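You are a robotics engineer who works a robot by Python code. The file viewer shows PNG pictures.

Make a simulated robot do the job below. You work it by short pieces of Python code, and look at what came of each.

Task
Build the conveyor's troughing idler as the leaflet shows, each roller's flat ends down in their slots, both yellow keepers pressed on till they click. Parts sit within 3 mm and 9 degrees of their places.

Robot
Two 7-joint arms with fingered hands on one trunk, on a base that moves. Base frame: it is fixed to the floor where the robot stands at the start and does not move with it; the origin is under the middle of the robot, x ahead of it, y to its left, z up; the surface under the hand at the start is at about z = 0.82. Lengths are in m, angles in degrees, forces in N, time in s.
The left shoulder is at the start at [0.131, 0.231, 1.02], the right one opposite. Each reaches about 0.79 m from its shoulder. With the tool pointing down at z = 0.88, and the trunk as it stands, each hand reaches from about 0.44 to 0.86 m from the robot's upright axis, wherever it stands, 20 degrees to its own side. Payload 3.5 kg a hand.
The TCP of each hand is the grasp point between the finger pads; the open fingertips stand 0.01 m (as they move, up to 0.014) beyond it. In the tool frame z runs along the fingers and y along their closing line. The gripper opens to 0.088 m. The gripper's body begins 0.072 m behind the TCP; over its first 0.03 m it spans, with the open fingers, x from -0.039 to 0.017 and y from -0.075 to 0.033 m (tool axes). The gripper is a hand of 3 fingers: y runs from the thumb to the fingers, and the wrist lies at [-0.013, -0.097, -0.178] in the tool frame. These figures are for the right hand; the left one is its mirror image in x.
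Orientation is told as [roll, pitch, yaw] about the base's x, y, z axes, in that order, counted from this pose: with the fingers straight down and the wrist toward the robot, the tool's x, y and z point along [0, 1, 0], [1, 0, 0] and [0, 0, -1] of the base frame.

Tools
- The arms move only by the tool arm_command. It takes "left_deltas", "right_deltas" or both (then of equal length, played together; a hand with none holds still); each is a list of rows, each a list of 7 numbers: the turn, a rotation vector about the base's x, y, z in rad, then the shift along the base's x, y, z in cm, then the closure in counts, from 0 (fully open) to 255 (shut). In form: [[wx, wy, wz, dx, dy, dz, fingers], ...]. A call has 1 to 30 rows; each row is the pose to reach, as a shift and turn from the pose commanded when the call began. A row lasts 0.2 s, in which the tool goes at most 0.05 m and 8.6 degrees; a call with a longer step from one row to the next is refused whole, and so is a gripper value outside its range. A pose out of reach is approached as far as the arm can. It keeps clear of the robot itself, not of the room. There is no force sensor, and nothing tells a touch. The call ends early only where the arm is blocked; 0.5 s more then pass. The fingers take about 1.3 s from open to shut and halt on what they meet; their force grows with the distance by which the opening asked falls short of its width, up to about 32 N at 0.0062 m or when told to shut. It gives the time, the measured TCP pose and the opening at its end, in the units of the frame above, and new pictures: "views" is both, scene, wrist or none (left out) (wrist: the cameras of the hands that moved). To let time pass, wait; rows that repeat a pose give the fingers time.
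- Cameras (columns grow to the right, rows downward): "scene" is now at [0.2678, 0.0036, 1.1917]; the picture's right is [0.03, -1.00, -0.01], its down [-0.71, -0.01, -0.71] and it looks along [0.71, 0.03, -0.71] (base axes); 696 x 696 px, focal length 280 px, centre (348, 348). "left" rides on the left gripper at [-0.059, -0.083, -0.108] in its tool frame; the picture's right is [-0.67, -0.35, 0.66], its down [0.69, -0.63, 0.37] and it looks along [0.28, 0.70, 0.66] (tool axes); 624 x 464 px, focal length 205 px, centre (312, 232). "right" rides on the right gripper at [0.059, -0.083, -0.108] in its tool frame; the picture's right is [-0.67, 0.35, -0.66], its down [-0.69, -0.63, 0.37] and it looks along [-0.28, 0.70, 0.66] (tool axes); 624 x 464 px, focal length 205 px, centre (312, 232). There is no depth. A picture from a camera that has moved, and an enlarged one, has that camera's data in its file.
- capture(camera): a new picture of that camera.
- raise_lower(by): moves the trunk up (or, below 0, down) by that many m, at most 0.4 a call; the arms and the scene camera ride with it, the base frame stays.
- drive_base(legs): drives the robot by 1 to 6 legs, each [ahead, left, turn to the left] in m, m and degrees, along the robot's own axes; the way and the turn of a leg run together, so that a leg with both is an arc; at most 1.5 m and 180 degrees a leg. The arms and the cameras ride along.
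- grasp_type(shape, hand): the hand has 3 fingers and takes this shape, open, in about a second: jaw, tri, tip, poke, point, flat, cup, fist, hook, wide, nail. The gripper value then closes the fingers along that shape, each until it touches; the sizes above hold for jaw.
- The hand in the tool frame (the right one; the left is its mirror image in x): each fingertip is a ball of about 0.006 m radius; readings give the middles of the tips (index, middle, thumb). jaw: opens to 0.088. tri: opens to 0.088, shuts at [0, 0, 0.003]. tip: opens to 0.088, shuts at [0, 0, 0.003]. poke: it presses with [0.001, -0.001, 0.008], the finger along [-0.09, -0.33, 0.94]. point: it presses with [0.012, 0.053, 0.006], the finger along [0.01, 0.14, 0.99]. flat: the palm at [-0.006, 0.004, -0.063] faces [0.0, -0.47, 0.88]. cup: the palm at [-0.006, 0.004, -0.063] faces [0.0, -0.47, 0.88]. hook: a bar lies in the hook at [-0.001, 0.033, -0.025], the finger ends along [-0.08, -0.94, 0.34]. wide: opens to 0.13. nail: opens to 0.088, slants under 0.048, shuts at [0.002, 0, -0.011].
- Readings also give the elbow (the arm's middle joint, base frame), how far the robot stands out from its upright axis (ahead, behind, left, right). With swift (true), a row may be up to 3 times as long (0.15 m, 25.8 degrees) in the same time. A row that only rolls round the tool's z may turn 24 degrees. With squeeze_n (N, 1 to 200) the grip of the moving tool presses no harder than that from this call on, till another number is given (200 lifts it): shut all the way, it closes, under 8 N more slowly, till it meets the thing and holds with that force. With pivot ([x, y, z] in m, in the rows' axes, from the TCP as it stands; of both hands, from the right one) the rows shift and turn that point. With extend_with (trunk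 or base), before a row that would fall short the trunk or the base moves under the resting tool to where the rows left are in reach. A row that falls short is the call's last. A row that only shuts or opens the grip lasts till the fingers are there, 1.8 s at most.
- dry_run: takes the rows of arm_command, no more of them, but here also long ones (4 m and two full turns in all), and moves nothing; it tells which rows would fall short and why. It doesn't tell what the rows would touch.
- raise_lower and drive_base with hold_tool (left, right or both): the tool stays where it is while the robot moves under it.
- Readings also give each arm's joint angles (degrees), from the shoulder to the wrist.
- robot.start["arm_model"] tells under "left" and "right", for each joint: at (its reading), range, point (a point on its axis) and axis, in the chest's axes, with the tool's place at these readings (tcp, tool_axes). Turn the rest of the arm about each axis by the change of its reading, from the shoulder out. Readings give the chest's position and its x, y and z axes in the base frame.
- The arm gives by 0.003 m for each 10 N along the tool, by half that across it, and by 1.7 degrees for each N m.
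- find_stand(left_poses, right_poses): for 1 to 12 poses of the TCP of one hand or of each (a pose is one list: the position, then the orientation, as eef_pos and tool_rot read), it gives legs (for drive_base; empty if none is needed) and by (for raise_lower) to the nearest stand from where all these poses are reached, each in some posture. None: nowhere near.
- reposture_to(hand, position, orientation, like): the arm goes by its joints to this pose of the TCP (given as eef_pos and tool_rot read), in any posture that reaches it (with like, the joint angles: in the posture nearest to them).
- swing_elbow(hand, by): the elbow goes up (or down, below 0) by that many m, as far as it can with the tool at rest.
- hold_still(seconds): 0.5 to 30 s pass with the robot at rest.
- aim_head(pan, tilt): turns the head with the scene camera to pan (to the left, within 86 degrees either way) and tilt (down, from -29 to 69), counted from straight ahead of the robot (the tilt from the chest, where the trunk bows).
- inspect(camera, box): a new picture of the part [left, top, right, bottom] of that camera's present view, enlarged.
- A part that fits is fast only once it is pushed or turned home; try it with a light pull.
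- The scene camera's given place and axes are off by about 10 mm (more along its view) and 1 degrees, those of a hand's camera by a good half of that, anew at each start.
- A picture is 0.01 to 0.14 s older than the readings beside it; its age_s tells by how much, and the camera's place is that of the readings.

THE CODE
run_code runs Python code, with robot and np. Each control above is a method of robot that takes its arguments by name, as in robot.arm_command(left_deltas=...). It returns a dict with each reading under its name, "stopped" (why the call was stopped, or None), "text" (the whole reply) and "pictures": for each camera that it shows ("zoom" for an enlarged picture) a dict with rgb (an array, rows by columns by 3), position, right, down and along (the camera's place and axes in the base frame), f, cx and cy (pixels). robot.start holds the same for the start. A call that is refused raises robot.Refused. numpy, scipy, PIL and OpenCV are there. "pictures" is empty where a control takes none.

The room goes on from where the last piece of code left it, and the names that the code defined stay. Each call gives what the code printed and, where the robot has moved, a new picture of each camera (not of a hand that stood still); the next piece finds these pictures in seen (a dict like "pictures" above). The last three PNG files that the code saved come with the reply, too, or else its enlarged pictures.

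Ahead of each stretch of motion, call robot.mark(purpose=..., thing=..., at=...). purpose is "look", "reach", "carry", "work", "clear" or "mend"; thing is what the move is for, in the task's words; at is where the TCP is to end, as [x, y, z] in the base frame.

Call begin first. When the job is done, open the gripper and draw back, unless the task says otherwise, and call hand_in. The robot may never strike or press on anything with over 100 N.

Request:
begin()

```text
The code runs in /workdir/runs/start0.
time: 0.0
left_eef_pos: [0.5056, 0.2191, 1.1132]
left_tool_rot: [-0.1, 0.1, 0.1]
left_finger_gap: 0.0879
left_shape: jaw
left_fingertips: [[-0.0058, 0.0498, 0.0016], [0.0087, 0.0505, 0.003], [0.0002, -0.0495, 0.0013]]
left_joint angles: [124.3, 81.9, -54.5, 109.4, 136.6, -125.0, 101.1]
left_elbow: [0.2967, 0.453, 1.1458]
right_eef_pos: [0.4208, -0.2047, 1.163]
right_tool_rot: [-0.1, 0.2, 0.0]
right_finger_gap: 0.0877
right_shape: jaw
right_fingertips: [[0.0051, 0.0487, 0.0019], [-0.0089, 0.0498, 0.003], [-0.0002, -0.0504, 0.001]]
right_joint angles: [143.3, 84.6, -61.0, 113.5, -124.9, 135.7, -166.4]
right_elbow: [0.2588, -0.452, 1.1844]
trunk travel left (down, up): [-0.1, 0.355]
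robot x, y, heading: [-0.0018, 0.001, -0.1]
stands out: [0.569, 0.241, 0.522, 0.519]
chest position: [0.0726, -0.0001, 1.009]
chest axes: [[0.9449, 0.0, -0.3274], [0.0, 1.0, 0.0], [0.3274, 0.0, 0.9449]]
head pan, tilt: [1.9, 25.9]
at 0 s; pictures: scene, right, left
```

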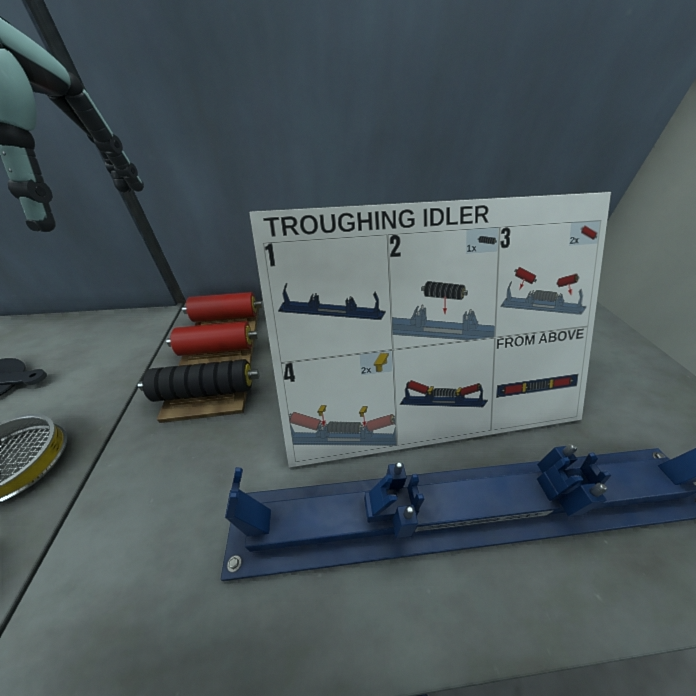

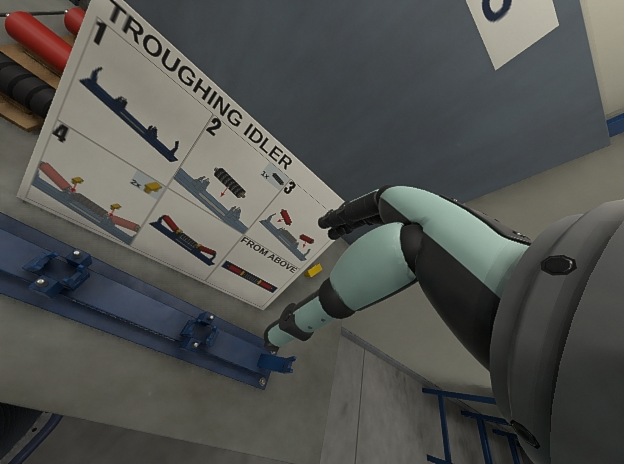

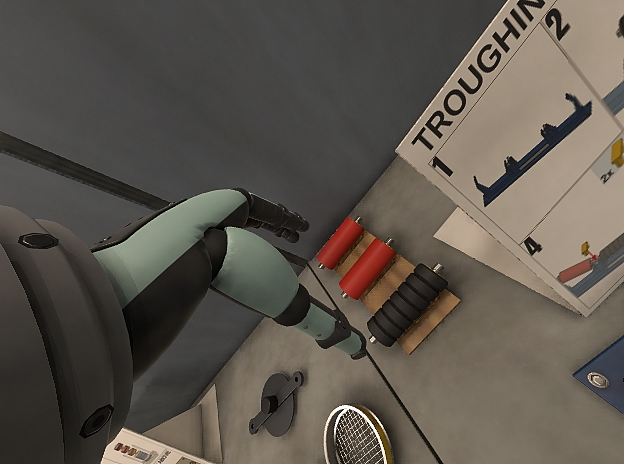

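```python
from PIL import Image
import cv2
def save(p,name):
    Image.fromarray(p['rgb']).save(name)
r=robot.inspect(camera='scene',box=[250,190,620,470]); save(r['pictures']['zoom'],'a.png')
print(r['text'])
print({k:v for k,v in r['pictures']['zoom'].items() if k!='rgb'}, r['pictures']['zoom']['rgb'].shape)
r=robot.inspect(camera='scene',box=[280,345,400,465]); save(r['pictures']['zoom'],'b.png')
r=robot.inspect(camera='scene',box=[385,225,505,345]); save(r['pictures']['zoom'],'c.png')
print(robot.start.keys())
print(robot.start['arm_model'])
```

```text
1.88 times; it has an f, cx and cy of its own
{'position': array([0.2678, 0.0036, 1.1917]), 'right': array([ 0.0317, -0.9994, -0.0109]), 'down': array([-0.7065, -0.0147, -0.7076]), 'along': array([ 0.707 ,  0.0302, -0.7065]), 'f': 526.4, 'cx': 184.3, 'cy': 381.9, 'age_s': 0.038} (696, 696, 3)
dict_keys(['stopped', 'text', 'time', 'left_eef_pos', 'left_tool_rot', 'left_finger_gap', 'left_shape', 'left_fingertips', 'left_joint angles', 'left_elbow', 'right_eef_pos', 'right_tool_rot', 'right_finger_gap', 'right_shape', 'right_fingertips', 'right_joint angles', 'right_elbow', 'trunk travel left (down, up)', 'robot x, y, heading', 'stands out', 'chest position', 'chest axes', 'head pan, tilt', 'pictures', 'arm_model'])
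{'left': {'at': [124.26, 81.85, -54.55, 109.44, 136.61, -125.04, 101.14], 'range': [[-66.0, 170.0], [-23.0, 147.0], [-147.0, 147.0], [2.0, 144.0], [-164.0, 164.0], [-164.0, 164.0], [-172.0, 172.0]], 'point': [[0.0357, 0.173, 0.0002], [0.052, 0.2312, 0.03], [0.0838, 0.3027, 0.0751], [0.166, 0.4525, 0.2019], [0.1916, 0.3927, 0.2724], [0.22, 0.232, 0.378], [0.2657, 0.232, 0.3475]], 'axis': [[0.0012, -0.9553, -0.2956], [-0.5661, -0.2443, 0.7873], [-0.3517, -0.7923, -0.4987], [0.8936, -0.1253, -0.431], [-0.146, 0.8268, -0.5432], [-0.8879, 0.1663, -0.429], [-0.8317, -0.0002, 0.5552]], 'slides': [False, False, False, False, False, False, False], 'tcp': [0.3701, 0.2193, 0.2421], 'tool_axes': [[-0.0008, 1.0, -0.0008], [0.944, 0.001, 0.3301], [0.3301, -0.0005, -0.944]]}, 'right': {'at': [143.35, 84.58, -60.97, 113.53, -124.85, 135.74, -166.41], 'range': [[-66.0, 170.0], [-23.0, 147.0], [-147.0, 147.0], [2.0, 144.0], [-164.0, 164.0], [-164.0, 164.0], [-172.0, 172.0]], 'point': [[0.0357, -0.173, 0.0002], [0.0474, -0.2298, 0.0345], [0.0679, -0.3013, 0.0859], [0.1184, -0.4507, 0.2287], [0.1247, -0.3857, 0.299], [0.1229, -0.2177, 0.3968], [0.1686, -0.2177, 0.3662]], 'axis': [[-0.0012, -0.9554, 0.2955], [0.8046, -0.1764, -0.5671], [0.2272, -0.7908, 0.5683], [-0.9697, -0.1302, 0.2065], [-0.0088, 0.864, 0.5034], [0.3021, 0.8422, -0.4466], [0.8309, 0.0007, -0.5565]], 'slides': [False, False, False, False, False, False, False], 'tcp': [0.2729, -0.2049, 0.2607], 'tool_axes': [[-0.0003, 1.0, 0.0009], [0.9444, -0.0001, 0.3287], [0.3287, 0.0009, -0.9444]]}}
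at 0 s; pictures: a.png, b.png, c.png
```

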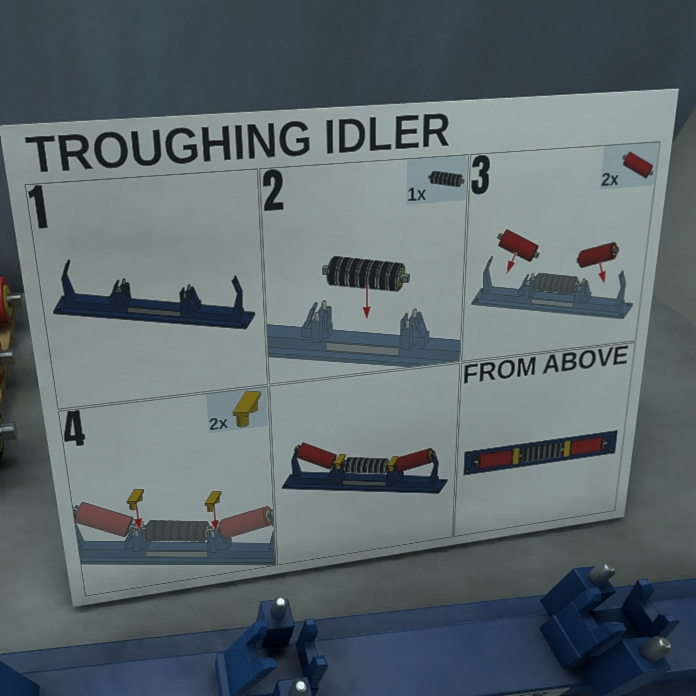

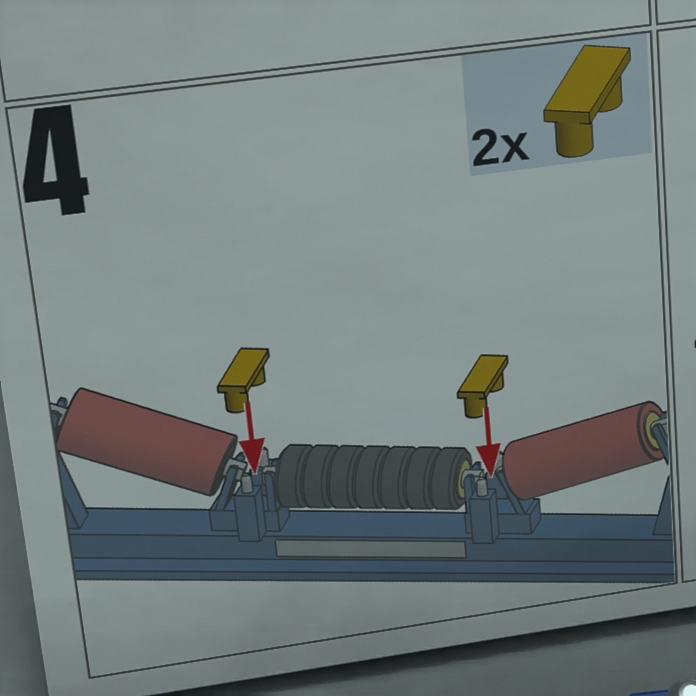

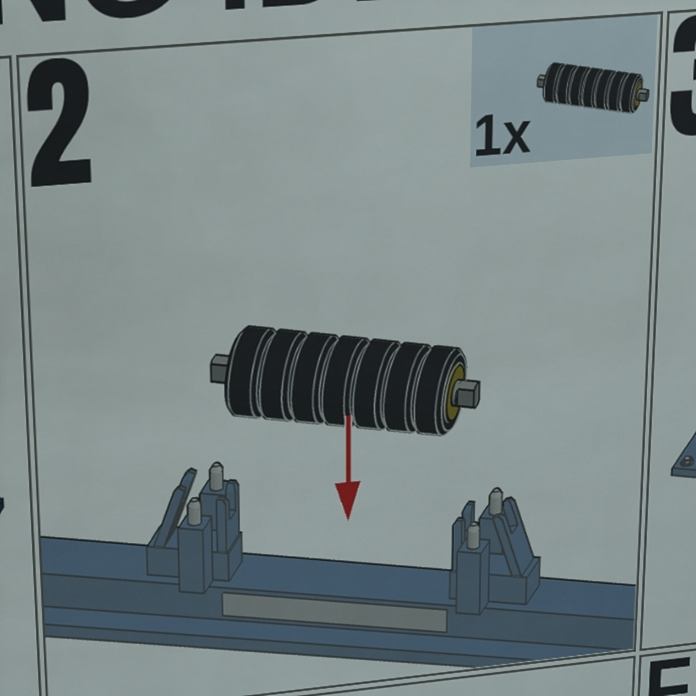

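```python
r=robot.inspect(camera='scene',box=[490,215,610,335]); save(r['pictures']['zoom'],'a.png')
r=robot.inspect(camera='scene',box=[390,330,590,450]); save(r['pictures']['zoom'],'b.png')
r=robot.inspect(camera='scene',box=[130,285,275,430]); save(r['pictures']['zoom'],'c.png')
Z={}
Z['rack0']=r['pictures']['zoom']
```

```text
at 0 s; pictures: a.png, b.png, c.png
```

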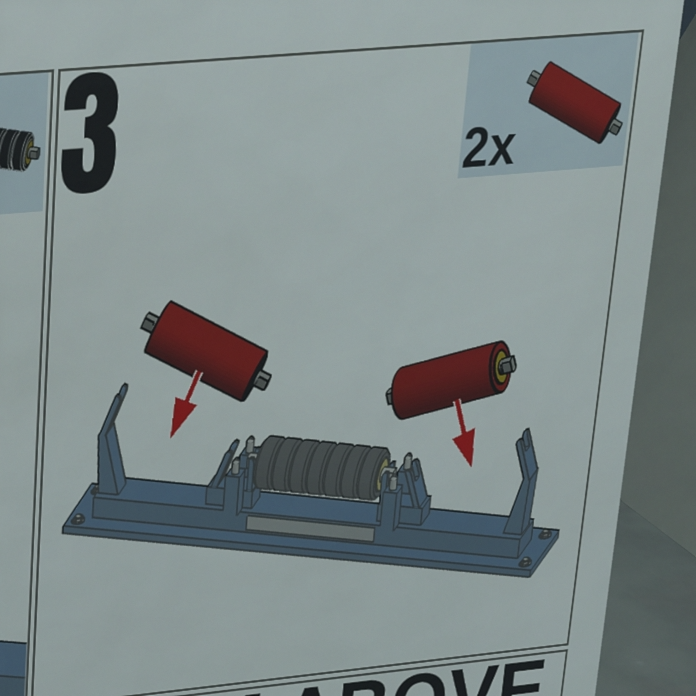

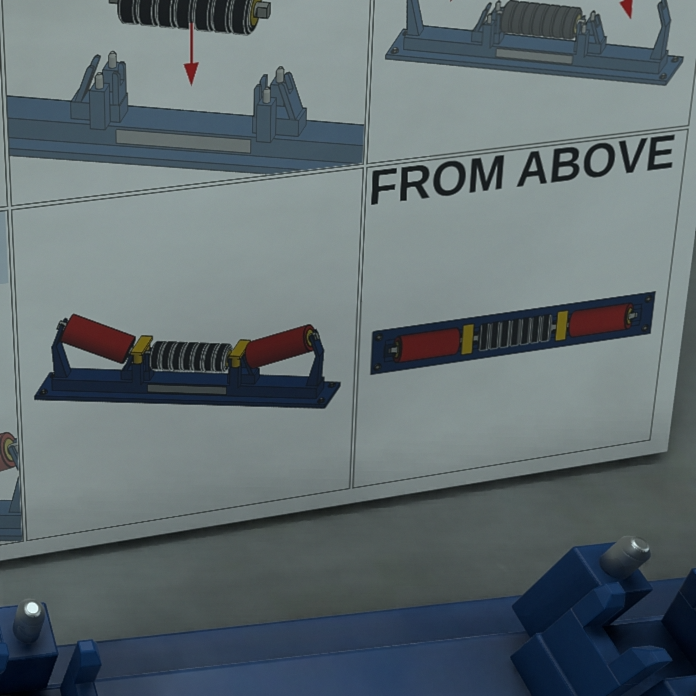

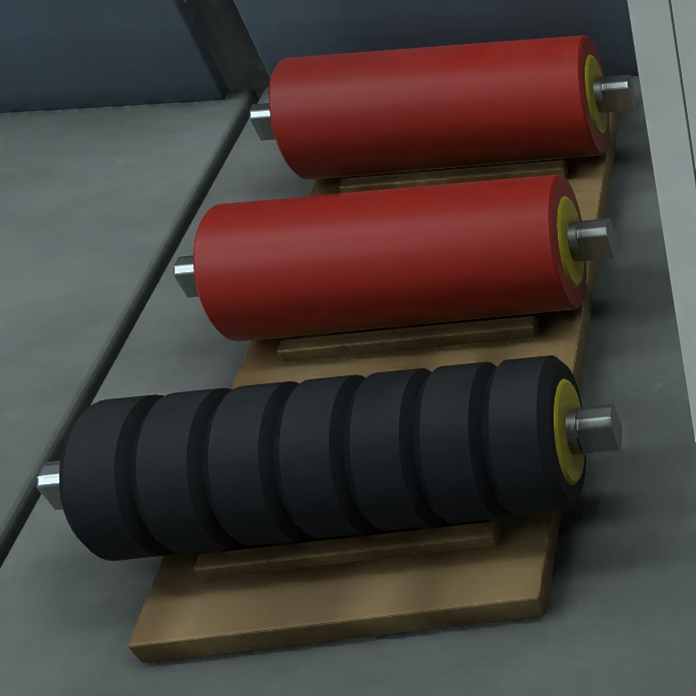

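```python
r=robot.inspect(camera='scene',box=[340,440,456,556]); save(r['pictures']['zoom'],'a.png');Z['L0']=r['pictures']['zoom']
r=robot.inspect(camera='scene',box=[515,420,631,536]); save(r['pictures']['zoom'],'b.png');Z['R0']=r['pictures']['zoom']
r=robot.inspect(camera='right',box=[230,220,400,400]); save(r['pictures']['zoom'],'c.png');Z['rk0']=r['pictures']['zoom']
```

```text
at 0 s; pictures: a.png, b.png, c.png
```

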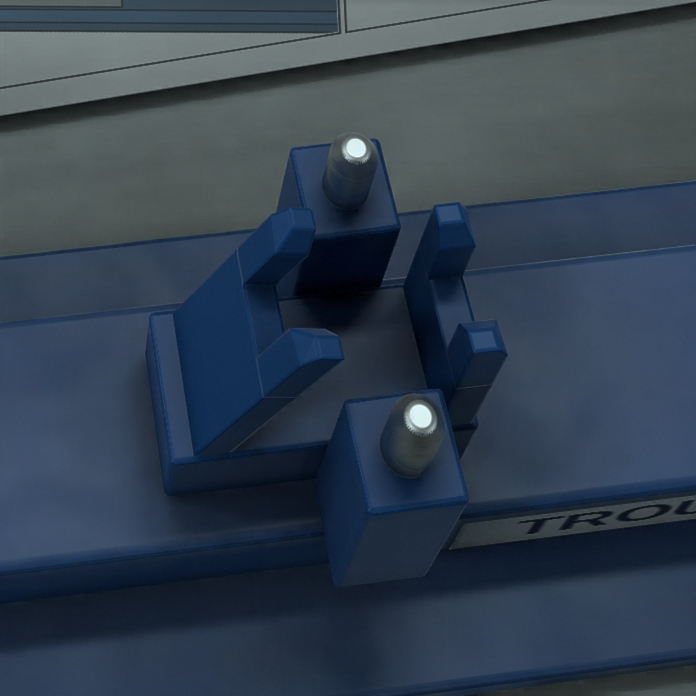

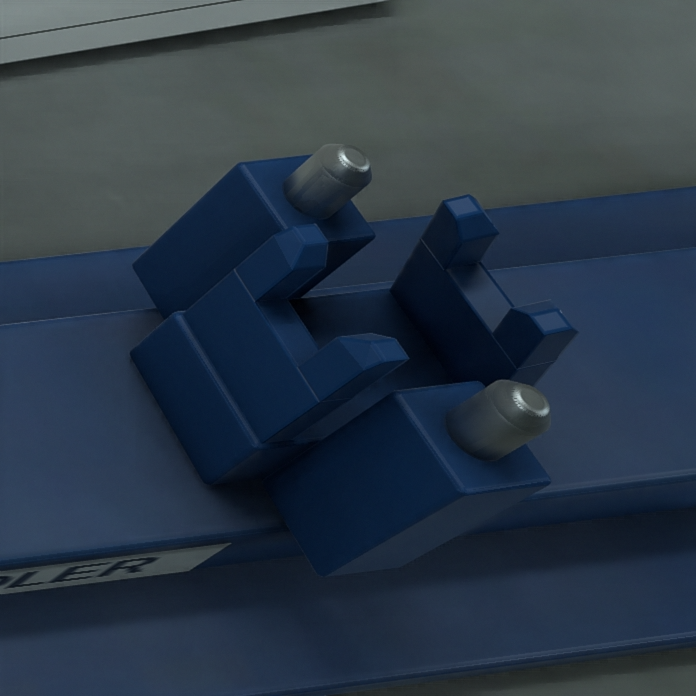

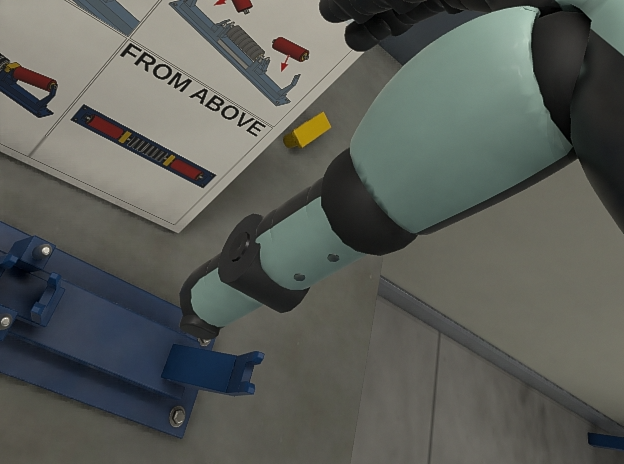

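```python
S0=robot.start['pictures']
robot.mark(purpose='look',thing='yellow keepers and frame',at=[0.42,-0.205,1.163])
r=robot.aim_head(pan=-35,tilt=30)
print(r['text'])
S1=r['pictures']['scene']
```

```text
time: 1.4
left_eef_pos: [0.5058, 0.2187, 1.113]
left_tool_rot: [-0.1, 0.1, 0.1]
left_finger_gap: 0.0879
left_shape: jaw
left_fingertips: [[-0.0058, 0.0498, 0.0016], [0.0087, 0.0505, 0.003], [0.0002, -0.0495, 0.0013]]
left_joint angles: [124.3, 81.8, -54.6, 109.4, 136.6, -125.1, 101.2]
left_elbow: [0.2947, 0.4501, 1.1438]
right_eef_pos: [0.4209, -0.2049, 1.1629]
right_tool_rot: [-0.1, 0.2, 0.0]
right_finger_gap: 0.0877
right_shape: jaw
right_fingertips: [[0.0051, 0.0487, 0.0019], [-0.0089, 0.0498, 0.003], [-0.0002, -0.0504, 0.001]]
right_joint angles: [143.3, 84.6, -61.0, 113.5, -124.8, 135.7, -166.5]
right_elbow: [0.2588, -0.452, 1.1844]
trunk travel left (down, up): [-0.1, 0.355]
robot x, y, heading: [-0.0018, 0.001, -0.1]
stands out: [0.57, 0.241, 0.521, 0.519]
chest position: [0.0726, -0.0001, 1.009]
chest axes: [[0.9449, 0.0, -0.3274], [0.0, 1.0, 0.0], [0.3274, 0.0, 0.9449]]
head pan, tilt: [-35.0, 30.0]
at 1 s; pictures: scene
```

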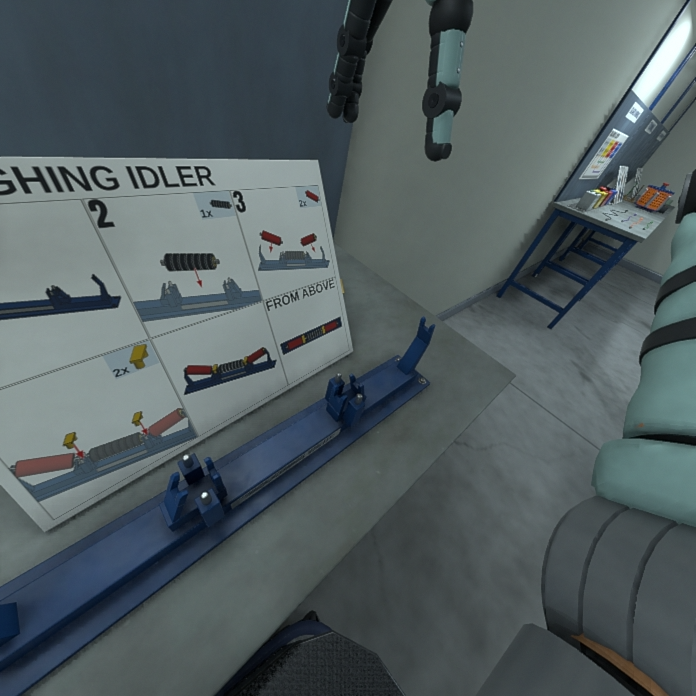

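```python
from scipy.spatial.transform import Rotation as Rot
def ray(p,u,v):
    d=np.array(p['along'])+np.array(p['right'])*(u-p['cx'])/p['f']+np.array(p['down'])*(v-p['cy'])/p['f']
    return np.array(p['position']),d/np.linalg.norm(d)
def onz(p,u,v,z):
    o,d=ray(p,u,v); return o+d*(z-o[2])/d[2]
def proj(p,X):
    d=np.array(X)-np.array(p['position'])
    z=d@np.array(p['along'])
    return np.stack([p['cx']+p['f']*(d@np.array(p['right']))/z,p['cy']+p['f']*(d@np.array(p['down']))/z],-1)
def tri(*obs):
    A=np.zeros((3,3));b=np.zeros(3)
    for p,u,v in obs:
        o,d=ray(p,u,v);M=np.eye(3)-np.outer(d,d);A+=M;b+=M@o
    X=np.linalg.solve(A,b)
    return X,[np.round(proj(p,X)-[u,v],1) for p,u,v in obs]
np.set_printoptions(precision=4,suppress=True,linewidth=160)
sc=S0['scene'];rc=S0['right'];lc=S0['left']
for n,(u,v) in dict(frameFL=(221,580),frameBL=(233,492),leafBL=(288,467),leafBR=(582,421),rackFL=(158,422),rackFR=(243,413),edge1=(470,696),edge2=(696,648)).items():
    print(n,onz(sc,u,v,0.82))
for n,(u,v) in dict(frameFR=(430,384),leafBR=(353,353),leafBL=(48,532),corner=(515,376),edge=(300,610),back=(345,253)).items():
    print(n,onz(S1,u,v,0.82))
print('keeper',onz(rc,315,270,0.84))
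print('pin LB',tri((sc,399,464.5),(rc,76,254),(S1,186,459)))
print('pin LF',tri((sc,410,509.5),(rc,41,282),(S1,205,496)))
print('pin RB',tri((sc,573,446.5),(rc,210,317),(S1,339,376)))
print('pin RF',tri((sc,603,487),(rc,195,345),(S1,361,395)))
print('leaf TL',tri((sc,250,211),(lc,395,150)))
print('leaf TR',tri((sc,611,192),(S1,319,160)))
print('leaf BL',tri((sc,288,467),(lc,586,316),(rc,17,198)))
print('black R end',tri((sc,257,374),(lc,441,266)))
print('black L end',tri((sc,139,386),(lc,372,340)))
print('red1 R end',tri((sc,256,334),(lc,391,240)))
print('red1 L end',tri((sc,167,342),(lc,342,296)))
print('red2 R end',tri((sc,261,304),(lc,360,217)))
print('red2 L end',tri((sc,183,310),(lc,320,267)))
r=robot.inspect(camera='scene',box=[300,270,450,420]); save(r['pictures']['zoom'],'a.png');Z['R1']=r['pictures']['zoom']
r=robot.inspect(camera='left',box=[300,200,470,370]); save(r['pictures']['zoom'],'b.png');Z['rackL0']=r['pictures']['zoom']
r=robot.inspect(camera='left',box=[400,180,624,360]); save(r['pictures']['zoom'],'c.png')
```

```text
frameFL [0.2987 0.1397 0.82  ]
frameBL [0.383  0.1547 0.82  ]
leafBL [0.4157 0.0917 0.82  ]
leafBR [ 0.4946 -0.3305  0.82  ]
rackFL [0.477  0.2992 0.82  ]
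rackFR [0.4955 0.1759 0.82  ]
edge1 [ 0.231  -0.0954  0.82  ]
edge2 [ 0.2651 -0.3052  0.82  ]
frameFR [ 0.3774 -0.4116  0.82  ]
leafBR [ 0.498  -0.3228  0.82  ]
leafBL [0.423  0.0966 0.82  ]
corner [ 0.3109 -0.5967  0.82  ]
edge [ 0.2382 -0.083   0.82  ]
back [ 0.8245 -0.5174  0.82  ]
keeper [ 0.6834 -0.3978  0.84  ]
pin LB (array([ 0.3912, -0.0395,  0.9033]), [array([-2.6, -3. ]), array([-2.8, -0.1]), array([ 5.3, -0.5])])
pin LF (array([ 0.3512, -0.0453,  0.902 ]), [array([-3.7, -4.8]), array([-4.2,  1.3]), array([ 5.4, -1.1])])
pin RB (array([ 0.4138, -0.2224,  0.9074]), [array([-5.1, -3.1]), array([-1.3,  3.3]), array([ 0.7, -1.4])])
pin RF (array([ 0.3744, -0.2294,  0.9088]), [array([-5.2, -5.1]), array([-1.4,  3.9]), array([ 0.2, -0.2])])
leaf TL (array([0.5645, 0.1161, 1.0879]), [array([-1.6,  2.4]), array([-0.2, -3.6])])
leaf TR (array([ 0.649 , -0.3001,  1.0844]), [array([ 0.7, -1.4]), array([-0.1,  1.2])])
leaf BL (array([0.4178, 0.0871, 0.8225]), [array([ 3.4, -2.3]), array([-3.3,  0.2]), array([-5.6,  0.5])])
black R end (array([0.5414, 0.1563, 0.8591]), [array([ 0.3, -0.3]), array([-0. ,  0.4])])
black L end (array([0.5093, 0.3173, 0.8677]), [array([ 2.2, -1. ]), array([-0.3,  1.9])])
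red1 R end (array([0.6342, 0.1841, 0.857 ]), [array([-0.3,  0.2]), array([-0. , -0.3])])
red1 L end (array([0.607 , 0.3296, 0.8616]), [array([ 0.5, -0.3]), array([-0.1,  0.4])])
red2 R end (array([0.7322, 0.2006, 0.8518]), [array([ 0.1, -0.1]), array([-0. ,  0.1])])
red2 L end (array([0.7001, 0.3457, 0.859 ]), [array([ 0.1, -0.1]), array([-0. ,  0.1])])
at 1 s; pictures: a.png, b.png, c.png
```

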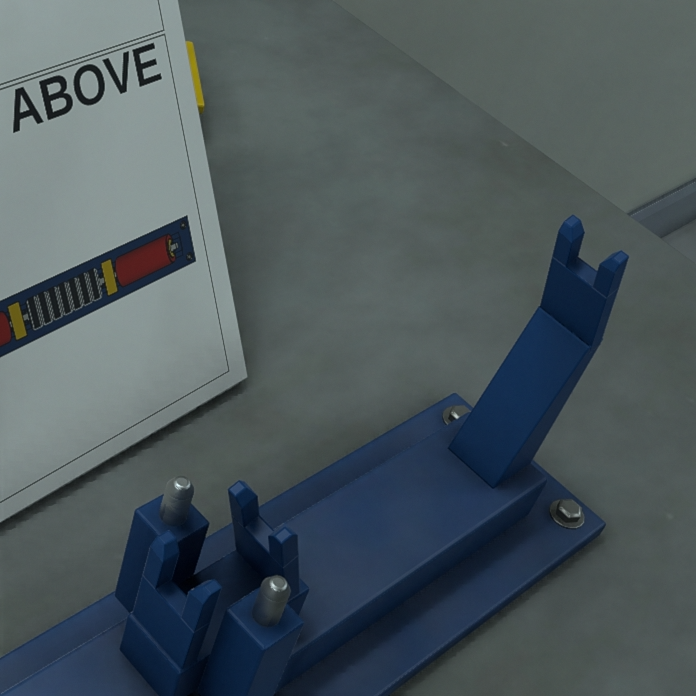

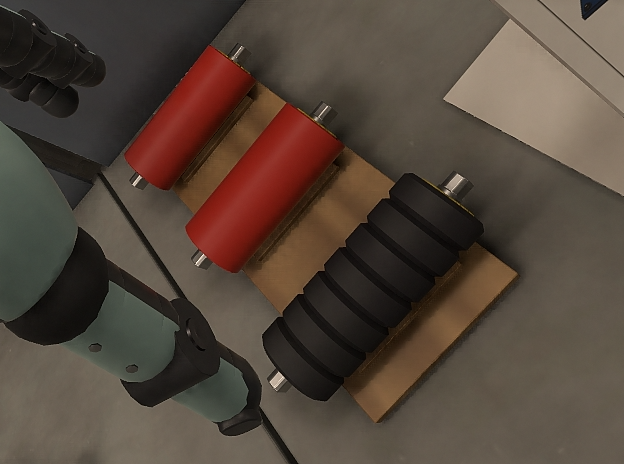

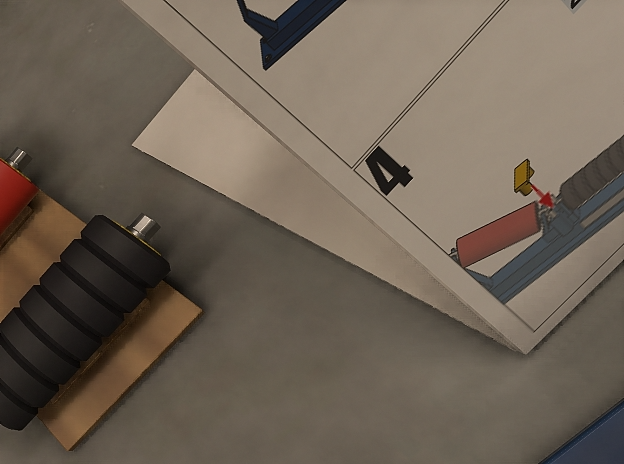

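```python
import time
SZ={'scene':(696,696),'left':(624,464),'right':(624,464)}
def mosaic(cam,k=3,region=None):
    W,H=SZ[cam]
    base=robot.capture(camera=cam)
    p=base['pictures'][cam]
    x0,y0,x1,y1=region or (0,0,W,H)
    out=cv2.resize(p['rgb'],(W*k,H*k),interpolation=cv2.INTER_CUBIC)
    tw,th=W//k,H//k
    nx=int(np.ceil((x1-x0)/(tw-2)-0.04));ny=int(np.ceil((y1-y0)/(th-2)-0.04))
    xs=np.linspace(x0,max(x0,x1-tw),max(nx,1)).round().astype(int);ys=np.linspace(y0,max(y0,y1-th),max(ny,1)).round().astype(int)
    for a in xs:
        for b in ys:
            a=min(a,W-tw);b=min(b,H-th)
            z=robot.inspect(camera=cam,box=[int(a),int(b),int(a+tw),int(b+th)])['pictures']['zoom']
            s=p['f']*k/z['f']
            # continuous coords (pixel i covers i..i+1)
            M=np.array([[s,0,p['cx']*k-s*z['cx']+0.5*s-0.5],[0,s,p['cy']*k-s*z['cy']+0.5*s-0.5]])
            w=cv2.warpAffine(z['rgb'],M,(W*k,H*k),flags=cv2.INTER_CUBIC,borderMode=cv2.BORDER_REPLICATE)
            m=cv2.warpAffine(np.ones(z['rgb'].shape[:2],np.uint8),M,(W*k,H*k),flags=cv2.INTER_NEAREST)>0
            out[m]=w[m]
    q=dict(p);q.update(rgb=out,f=p['f']*k,cx=p['cx']*k,cy=p['cy']*k,cam=cam,k=k)
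    return q
t=time.time()
V={}
V['s1']=mosaic('scene');print(time.time()-t)
V['r0']=mosaic('right');V['l0']=mosaic('left');print(time.time()-t)
save(V['s1'],'a.png');save(V['r0'],'b.png');save(V['l0'],'c.png')
print(robot.capture(camera='scene')['text'])
P=dict(bg=[0.525,0.237,0.862,0,0,11],bp=[0.383,-0.134,0.885,0,0,7.5],r1=[0.62,0.257,0.858,0,0,11],lw=[0.36,0.035,0.915,20,0,7.5],r2=[0.716,0.273,0.857,0,0,11],rw=[0.405,-0.30,0.915,-20,0,7.5])
for ks in (['bg','bp'],['bg','bp','r1','lw'],['bg','bp','r1','lw','r2'],list(P),['rw']):
    try: print(ks,robot.find_stand(left_poses=[P[k] for k in ks])['text'])
    except Exception as e: print(e)
```

```text
18.68394112586975
51.95705699920654
taken
['bg', 'bp'] legs: []
by: 0.0
['bg', 'bp', 'r1', 'lw'] legs: []
by: 0.0
['bg', 'bp', 'r1', 'lw', 'r2'] legs: []
by: 0.0
['bg', 'bp', 'r1', 'lw', 'r2', 'rw'] legs: [[0.0, 0.0, -15.0]]
by: 0.0
['rw'] legs: [[0.0, -0.075, 0.0]]
by: 0.0
at 1 s; pictures: scene, b.png, c.png
```

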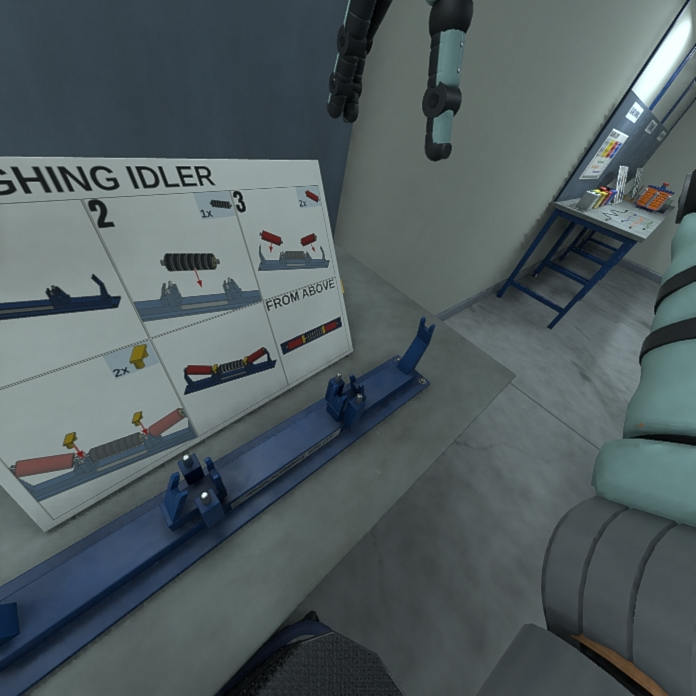

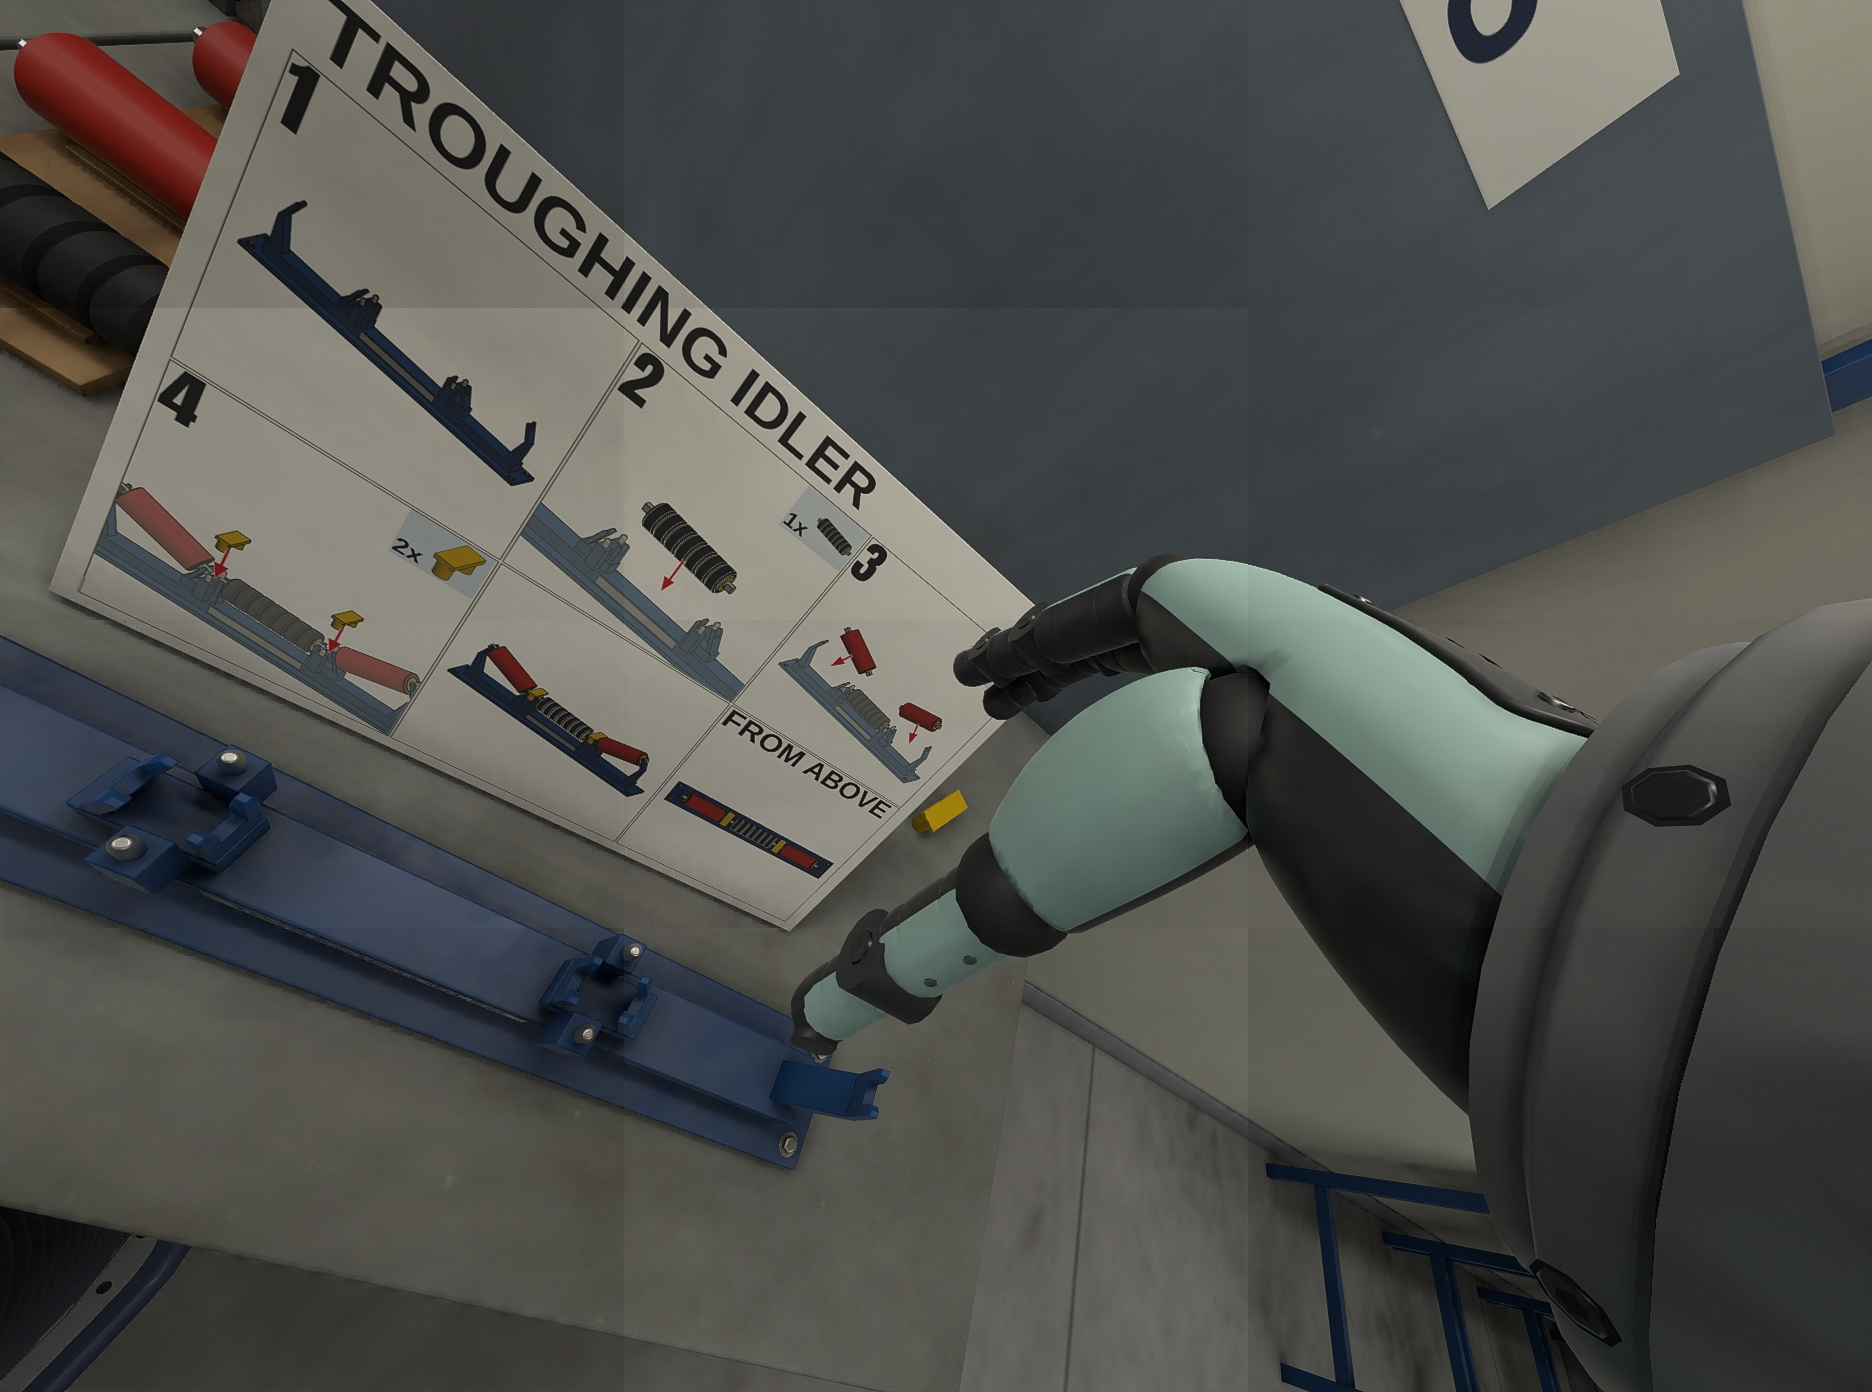

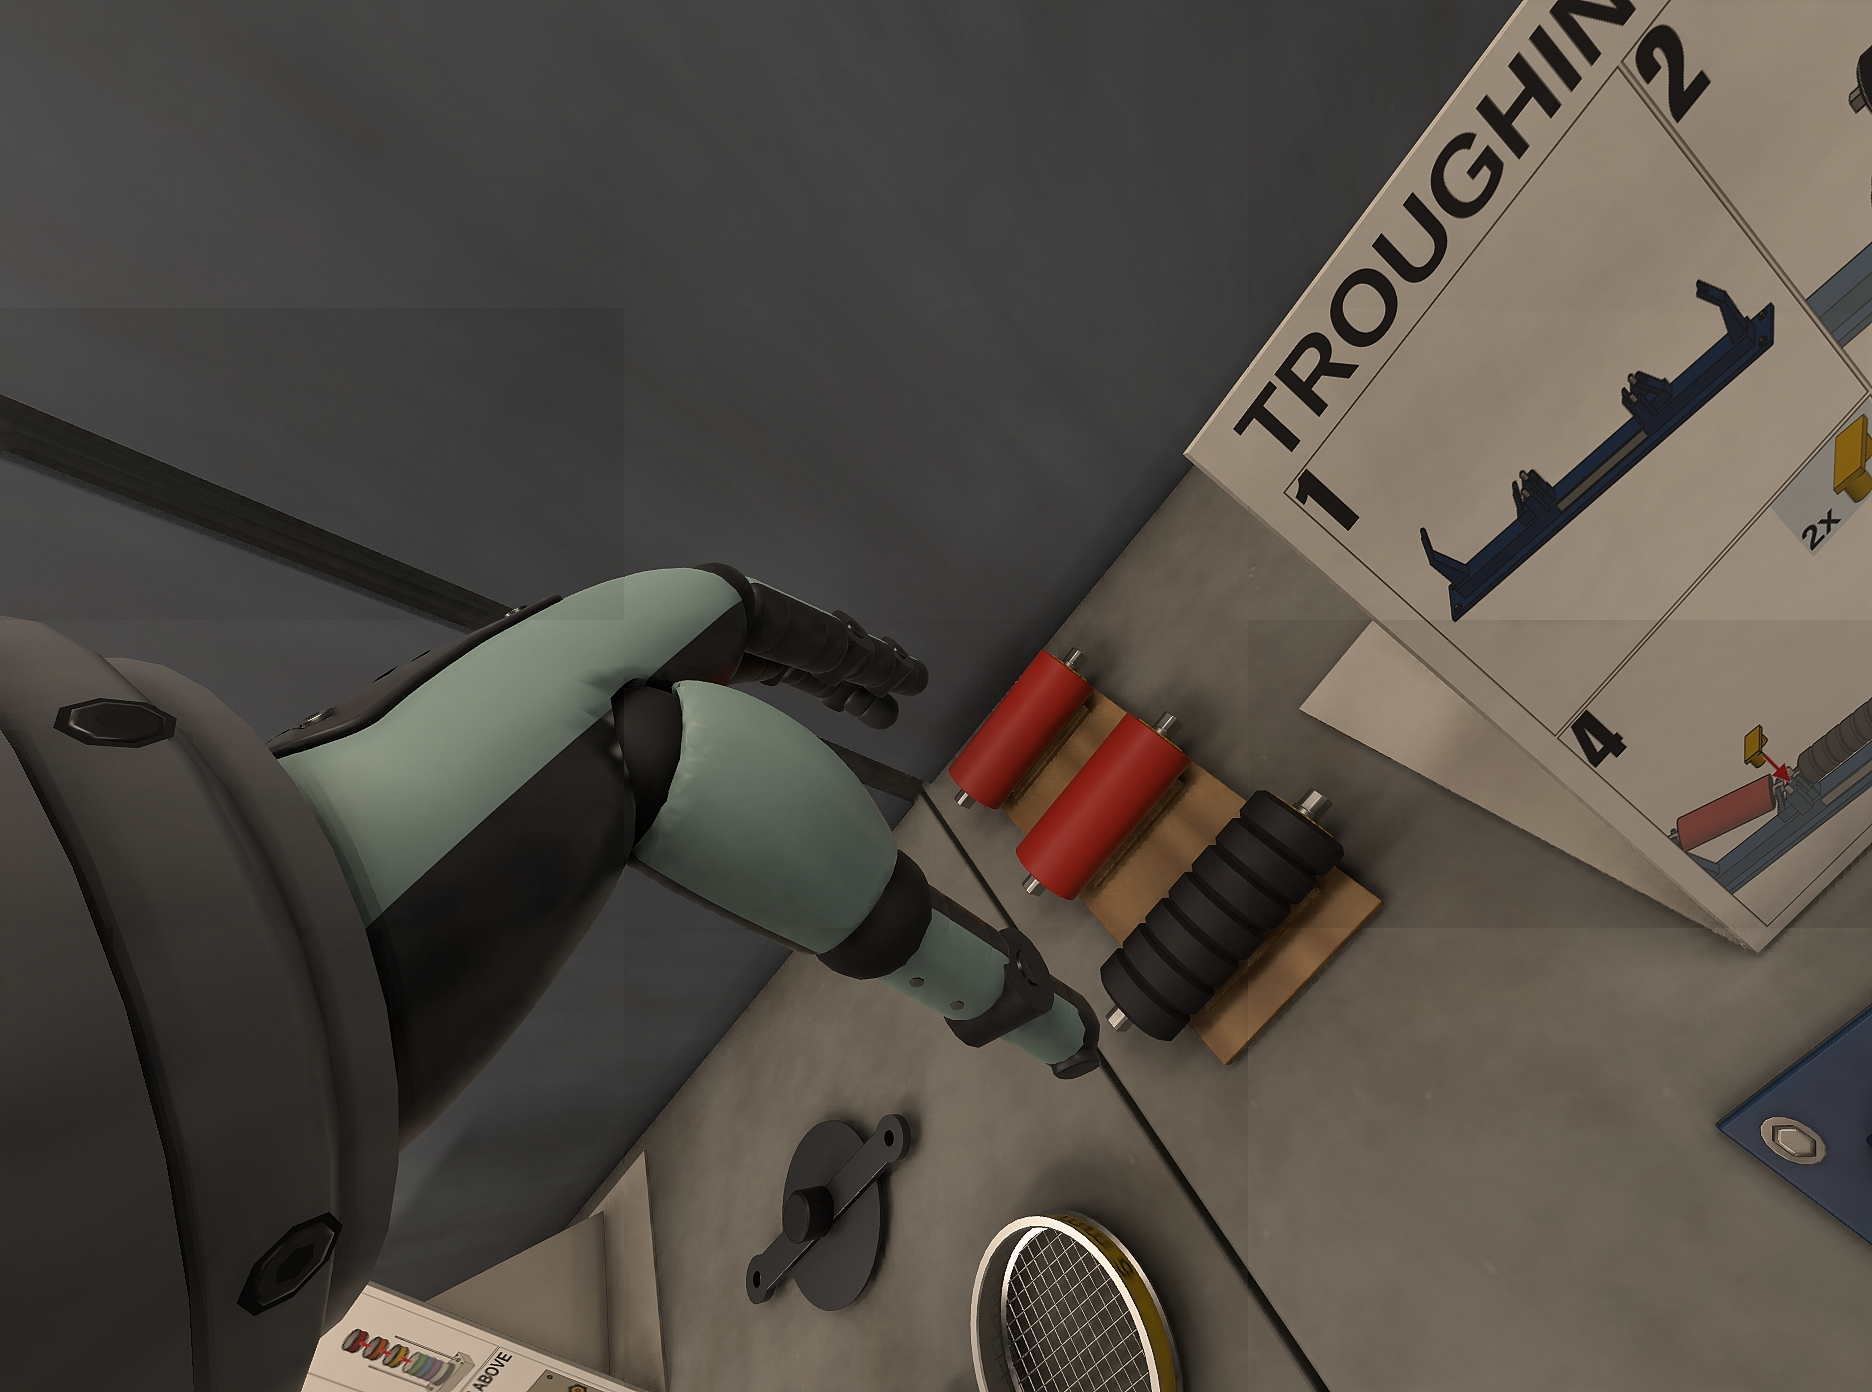

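```python
from scipy.optimize import least_squares
V['s0']=dict(sc,cam='scene',k=1)
# paste the start zooms into a 3x version of s0
def paste(p,zs,k=3):
    H,W=p['rgb'].shape[:2]
    out=cv2.resize(p['rgb'],(W*k,H*k),interpolation=cv2.INTER_CUBIC)
    for z in zs:
        s=p['f']*k/z['f']
        src=z['rgb'] if s>0.8 else cv2.GaussianBlur(z['rgb'],(0,0),0.4/s)
        M=np.array([[s,0,p['cx']*k-s*z['cx']+0.5*s-0.5],[0,s,p['cy']*k-s*z['cy']+0.5*s-0.5]])
        w=cv2.warpAffine(src,M,(W*k,H*k),flags=cv2.INTER_CUBIC,borderMode=cv2.BORDER_REPLICATE)
        m=cv2.warpAffine(np.ones(z['rgb'].shape[:2],np.uint8),M,(W*k,H*k),flags=cv2.INTER_NEAREST)>0
        out[m]=w[m]
    q=dict(p);q.update(rgb=out,f=p['f']*k,cx=p['cx']*k,cy=p['cy']*k,k=k);return q
V['s0']=paste(V['s0'],[Z['L0'],Z['R0'],Z['rack0']])
def rect(p,O,ex,ey,W,H,res):
    X=O+ex*((np.arange(W)+0.5)*res)[None,:,None]+ey*((np.arange(H)+0.5)*res)[:,None,None]
    uv=proj(p,X).astype(np.float32)-0.5
    ok=((X-p['position'])@p['along']>0.02)&(uv[...,0]>1)&(uv[...,1]>1)&(uv[...,0]<p['rgb'].shape[1]-2)&(uv[...,1]<p['rgb'].shape[0]-2)
    im=cv2.remap(p['rgb'],uv[...,0],uv[...,1],cv2.INTER_CUBIC)
    im[~ok]=0
    return im,ok
TL=np.array([0.5645,0.1161,1.0879]);TR=np.array([0.649,-0.3001,1.0844]);BL=np.array([0.4178,0.0871,0.8225])
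lex=(TR-TL);lex[2]=0;lex/=np.linalg.norm(lex);ley=BL-TL;ley-=lex*(ley@lex);ley/=np.linalg.norm(ley)
LO=TL-0.02*lex-0.02*ley;res=0.0005
R_={n:rect(V[n],LO,lex,ley,940,700,res) for n in V}
im=np.vstack([np.hstack([R_['s0'][0],R_['s1'][0]]),np.hstack([R_['r0'][0],R_['l0'][0]])])
Image.fromarray(cv2.resize(im,None,fx=0.6,fy=0.6,interpolation=cv2.INTER_AREA)).save('a.png')
```

```text
at 1 s; pictures: a.png
```

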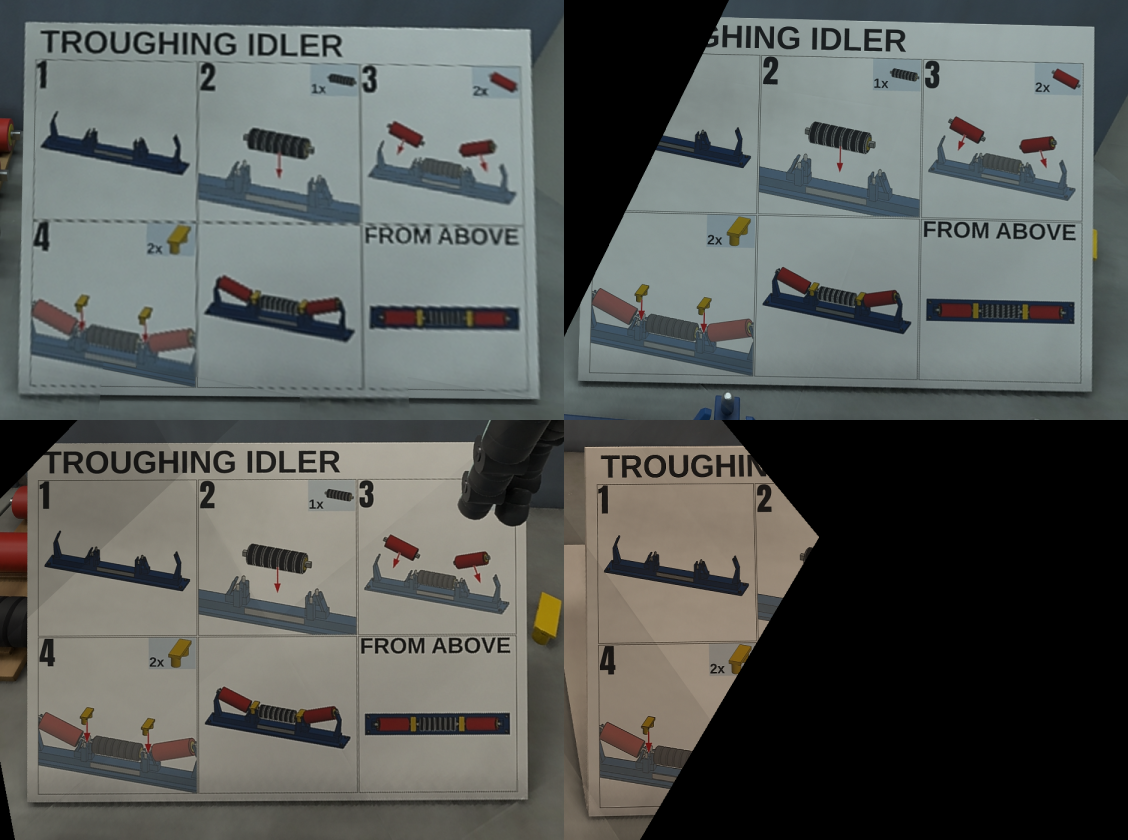

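```python
OBS={}   # point -> {view:(u,v,sigma)}
def gray(im): return cv2.cvtColor(im,cv2.COLOR_RGB2GRAY).astype(np.float32)
REF=gray(R_['r0'][0])
mask=np.zeros(REF.shape,np.uint8);mask[45:620,70:860]=255;mask[:200,740:]=0
cs=cv2.goodFeaturesToTrack(cv2.GaussianBlur(REF,(0,0),1.5),70,0.05,32,mask=mask,blockSize=15)[:,0].round().astype(int)
LEAF=dict(O=LO.copy(),ex=lex.copy(),ey=ley.copy())
def match_leaf(name,pv=None,plane=None,search=40,sig=0.2,thr=0.85):
    p=pv or V[name];pl=plane or LEAF
    im,ok=rect(p,pl['O'],pl['ex'],pl['ey'],940,700,res);g=cv2.GaussianBlur(gray(im),(0,0),1.2);ref=cv2.GaussianBlur(REF,(0,0),1.2)
    h=20;got=[]
    for i,(x,y) in enumerate(cs):
        T=ref[y-h:y+h+1,x-h:x+h+1]
        x0,y0=max(0,x-h-search),max(0,y-h-search)
        Wd=g[y0:y+h+search+1,x0:x+h+search+1]
        c=cv2.matchTemplate(Wd,T,cv2.TM_CCOEFF_NORMED);c[~np.isfinite(c)]=0
        _,mx,_,(a,b)=cv2.minMaxLoc(c)
        if mx<thr or not(0<a<c.shape[1]-1 and 0<b<c.shape[0]-1): continue
        if not ok[y0+b:y0+b+2*h+1,x0+a:x0+a+2*h+1].all(): continue
        da=0.5*(c[b,a-1]-c[b,a+1])/(c[b,a-1]-2*c[b,a]+c[b,a+1]);db=0.5*(c[b-1,a]-c[b+1,a])/(c[b-1,a]-2*c[b,a]+c[b+1,a])
        got.append((i,x0+a+da+h,y0+b+db+h))
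    if len(got)<6: print(name,'few',len(got));return
    got=np.array(got);Hm,inl=cv2.findHomography(cs[got[:,0].astype(int)].astype(np.float32),got[:,1:].astype(np.float32),cv2.RANSAC,1.2)
    for (i,x,y),k in zip(got,inl[:,0]):
        if k:
            uv=proj(p,pl['O']+pl['ex']*(x+.5)*res+pl['ey']*(y+.5)*res)
            OBS.setdefault('leaf%d'%i,{})[name]=(uv[0],uv[1],sig*p['k'])
    print(name,len(got),inl.sum())
for n in V: match_leaf(n)
def crop(p,box,scale=2,pts=None,gain=1.0,grid=50):
    x0,y0,x1,y1=[int(b) for b in box]
    x0=max(x0,0);y0=max(y0,0)
    im=p['rgb'][y0:y1,x0:x1]
    im=np.clip(255*(im/255.)**(1/gain),0,255).astype(np.uint8)
    im=np.ascontiguousarray(cv2.resize(im,None,fx=scale,fy=scale,interpolation=cv2.INTER_CUBIC))
    if grid:
        for x in range((x0//grid+1)*grid,x1,grid):
            cv2.line(im,(int((x-x0)*scale),0),(int((x-x0)*scale),8),(255,255,0),1);cv2.putText(im,str(x),(int((x-x0)*scale)-14,20),0,0.38,(255,255,0),1)
        for y in range((y0//grid+1)*grid,y1,grid):
            cv2.line(im,(0,int((y-y0)*scale)),(8,int((y-y0)*scale)),(255,255,0),1);cv2.putText(im,str(y),(10,int((y-y0)*scale)+4),0,0.38,(255,255,0),1)
    if pts is not None:
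        for u,v in pts:
            cv2.circle(im,(int(((u-x0)*scale-.5)*16),int(((v-y0)*scale-.5)*16)),2*16,(0,255,0),-1,cv2.LINE_AA,4)
    return im
def sv(im,n): Image.fromarray(im).save(n)
def zoom(cam,box,name=None):
    z=robot.inspect(camera=cam,box=[int(b) for b in box])['pictures']['zoom']
    if name: Z[name]=z
    return z
def bright(im,g=1.5): return np.clip(255*(im/255.)**(1/g),0,255).astype(np.uint8)
sv(bright(zoom('right',[10,230,114,307],'r0L')['rgb']),'a.png')
sv(bright(zoom('right',[150,290,254,367],'r0R')['rgb']),'b.png')
sv(bright(zoom('right',[225,325,329,402],'r0E')['rgb']),'c.png')
```

```text
s1 57 56
r0 69 69
l0 21 21
s0 69 67
at 1 s; pictures: a.png, b.png, c.png
```

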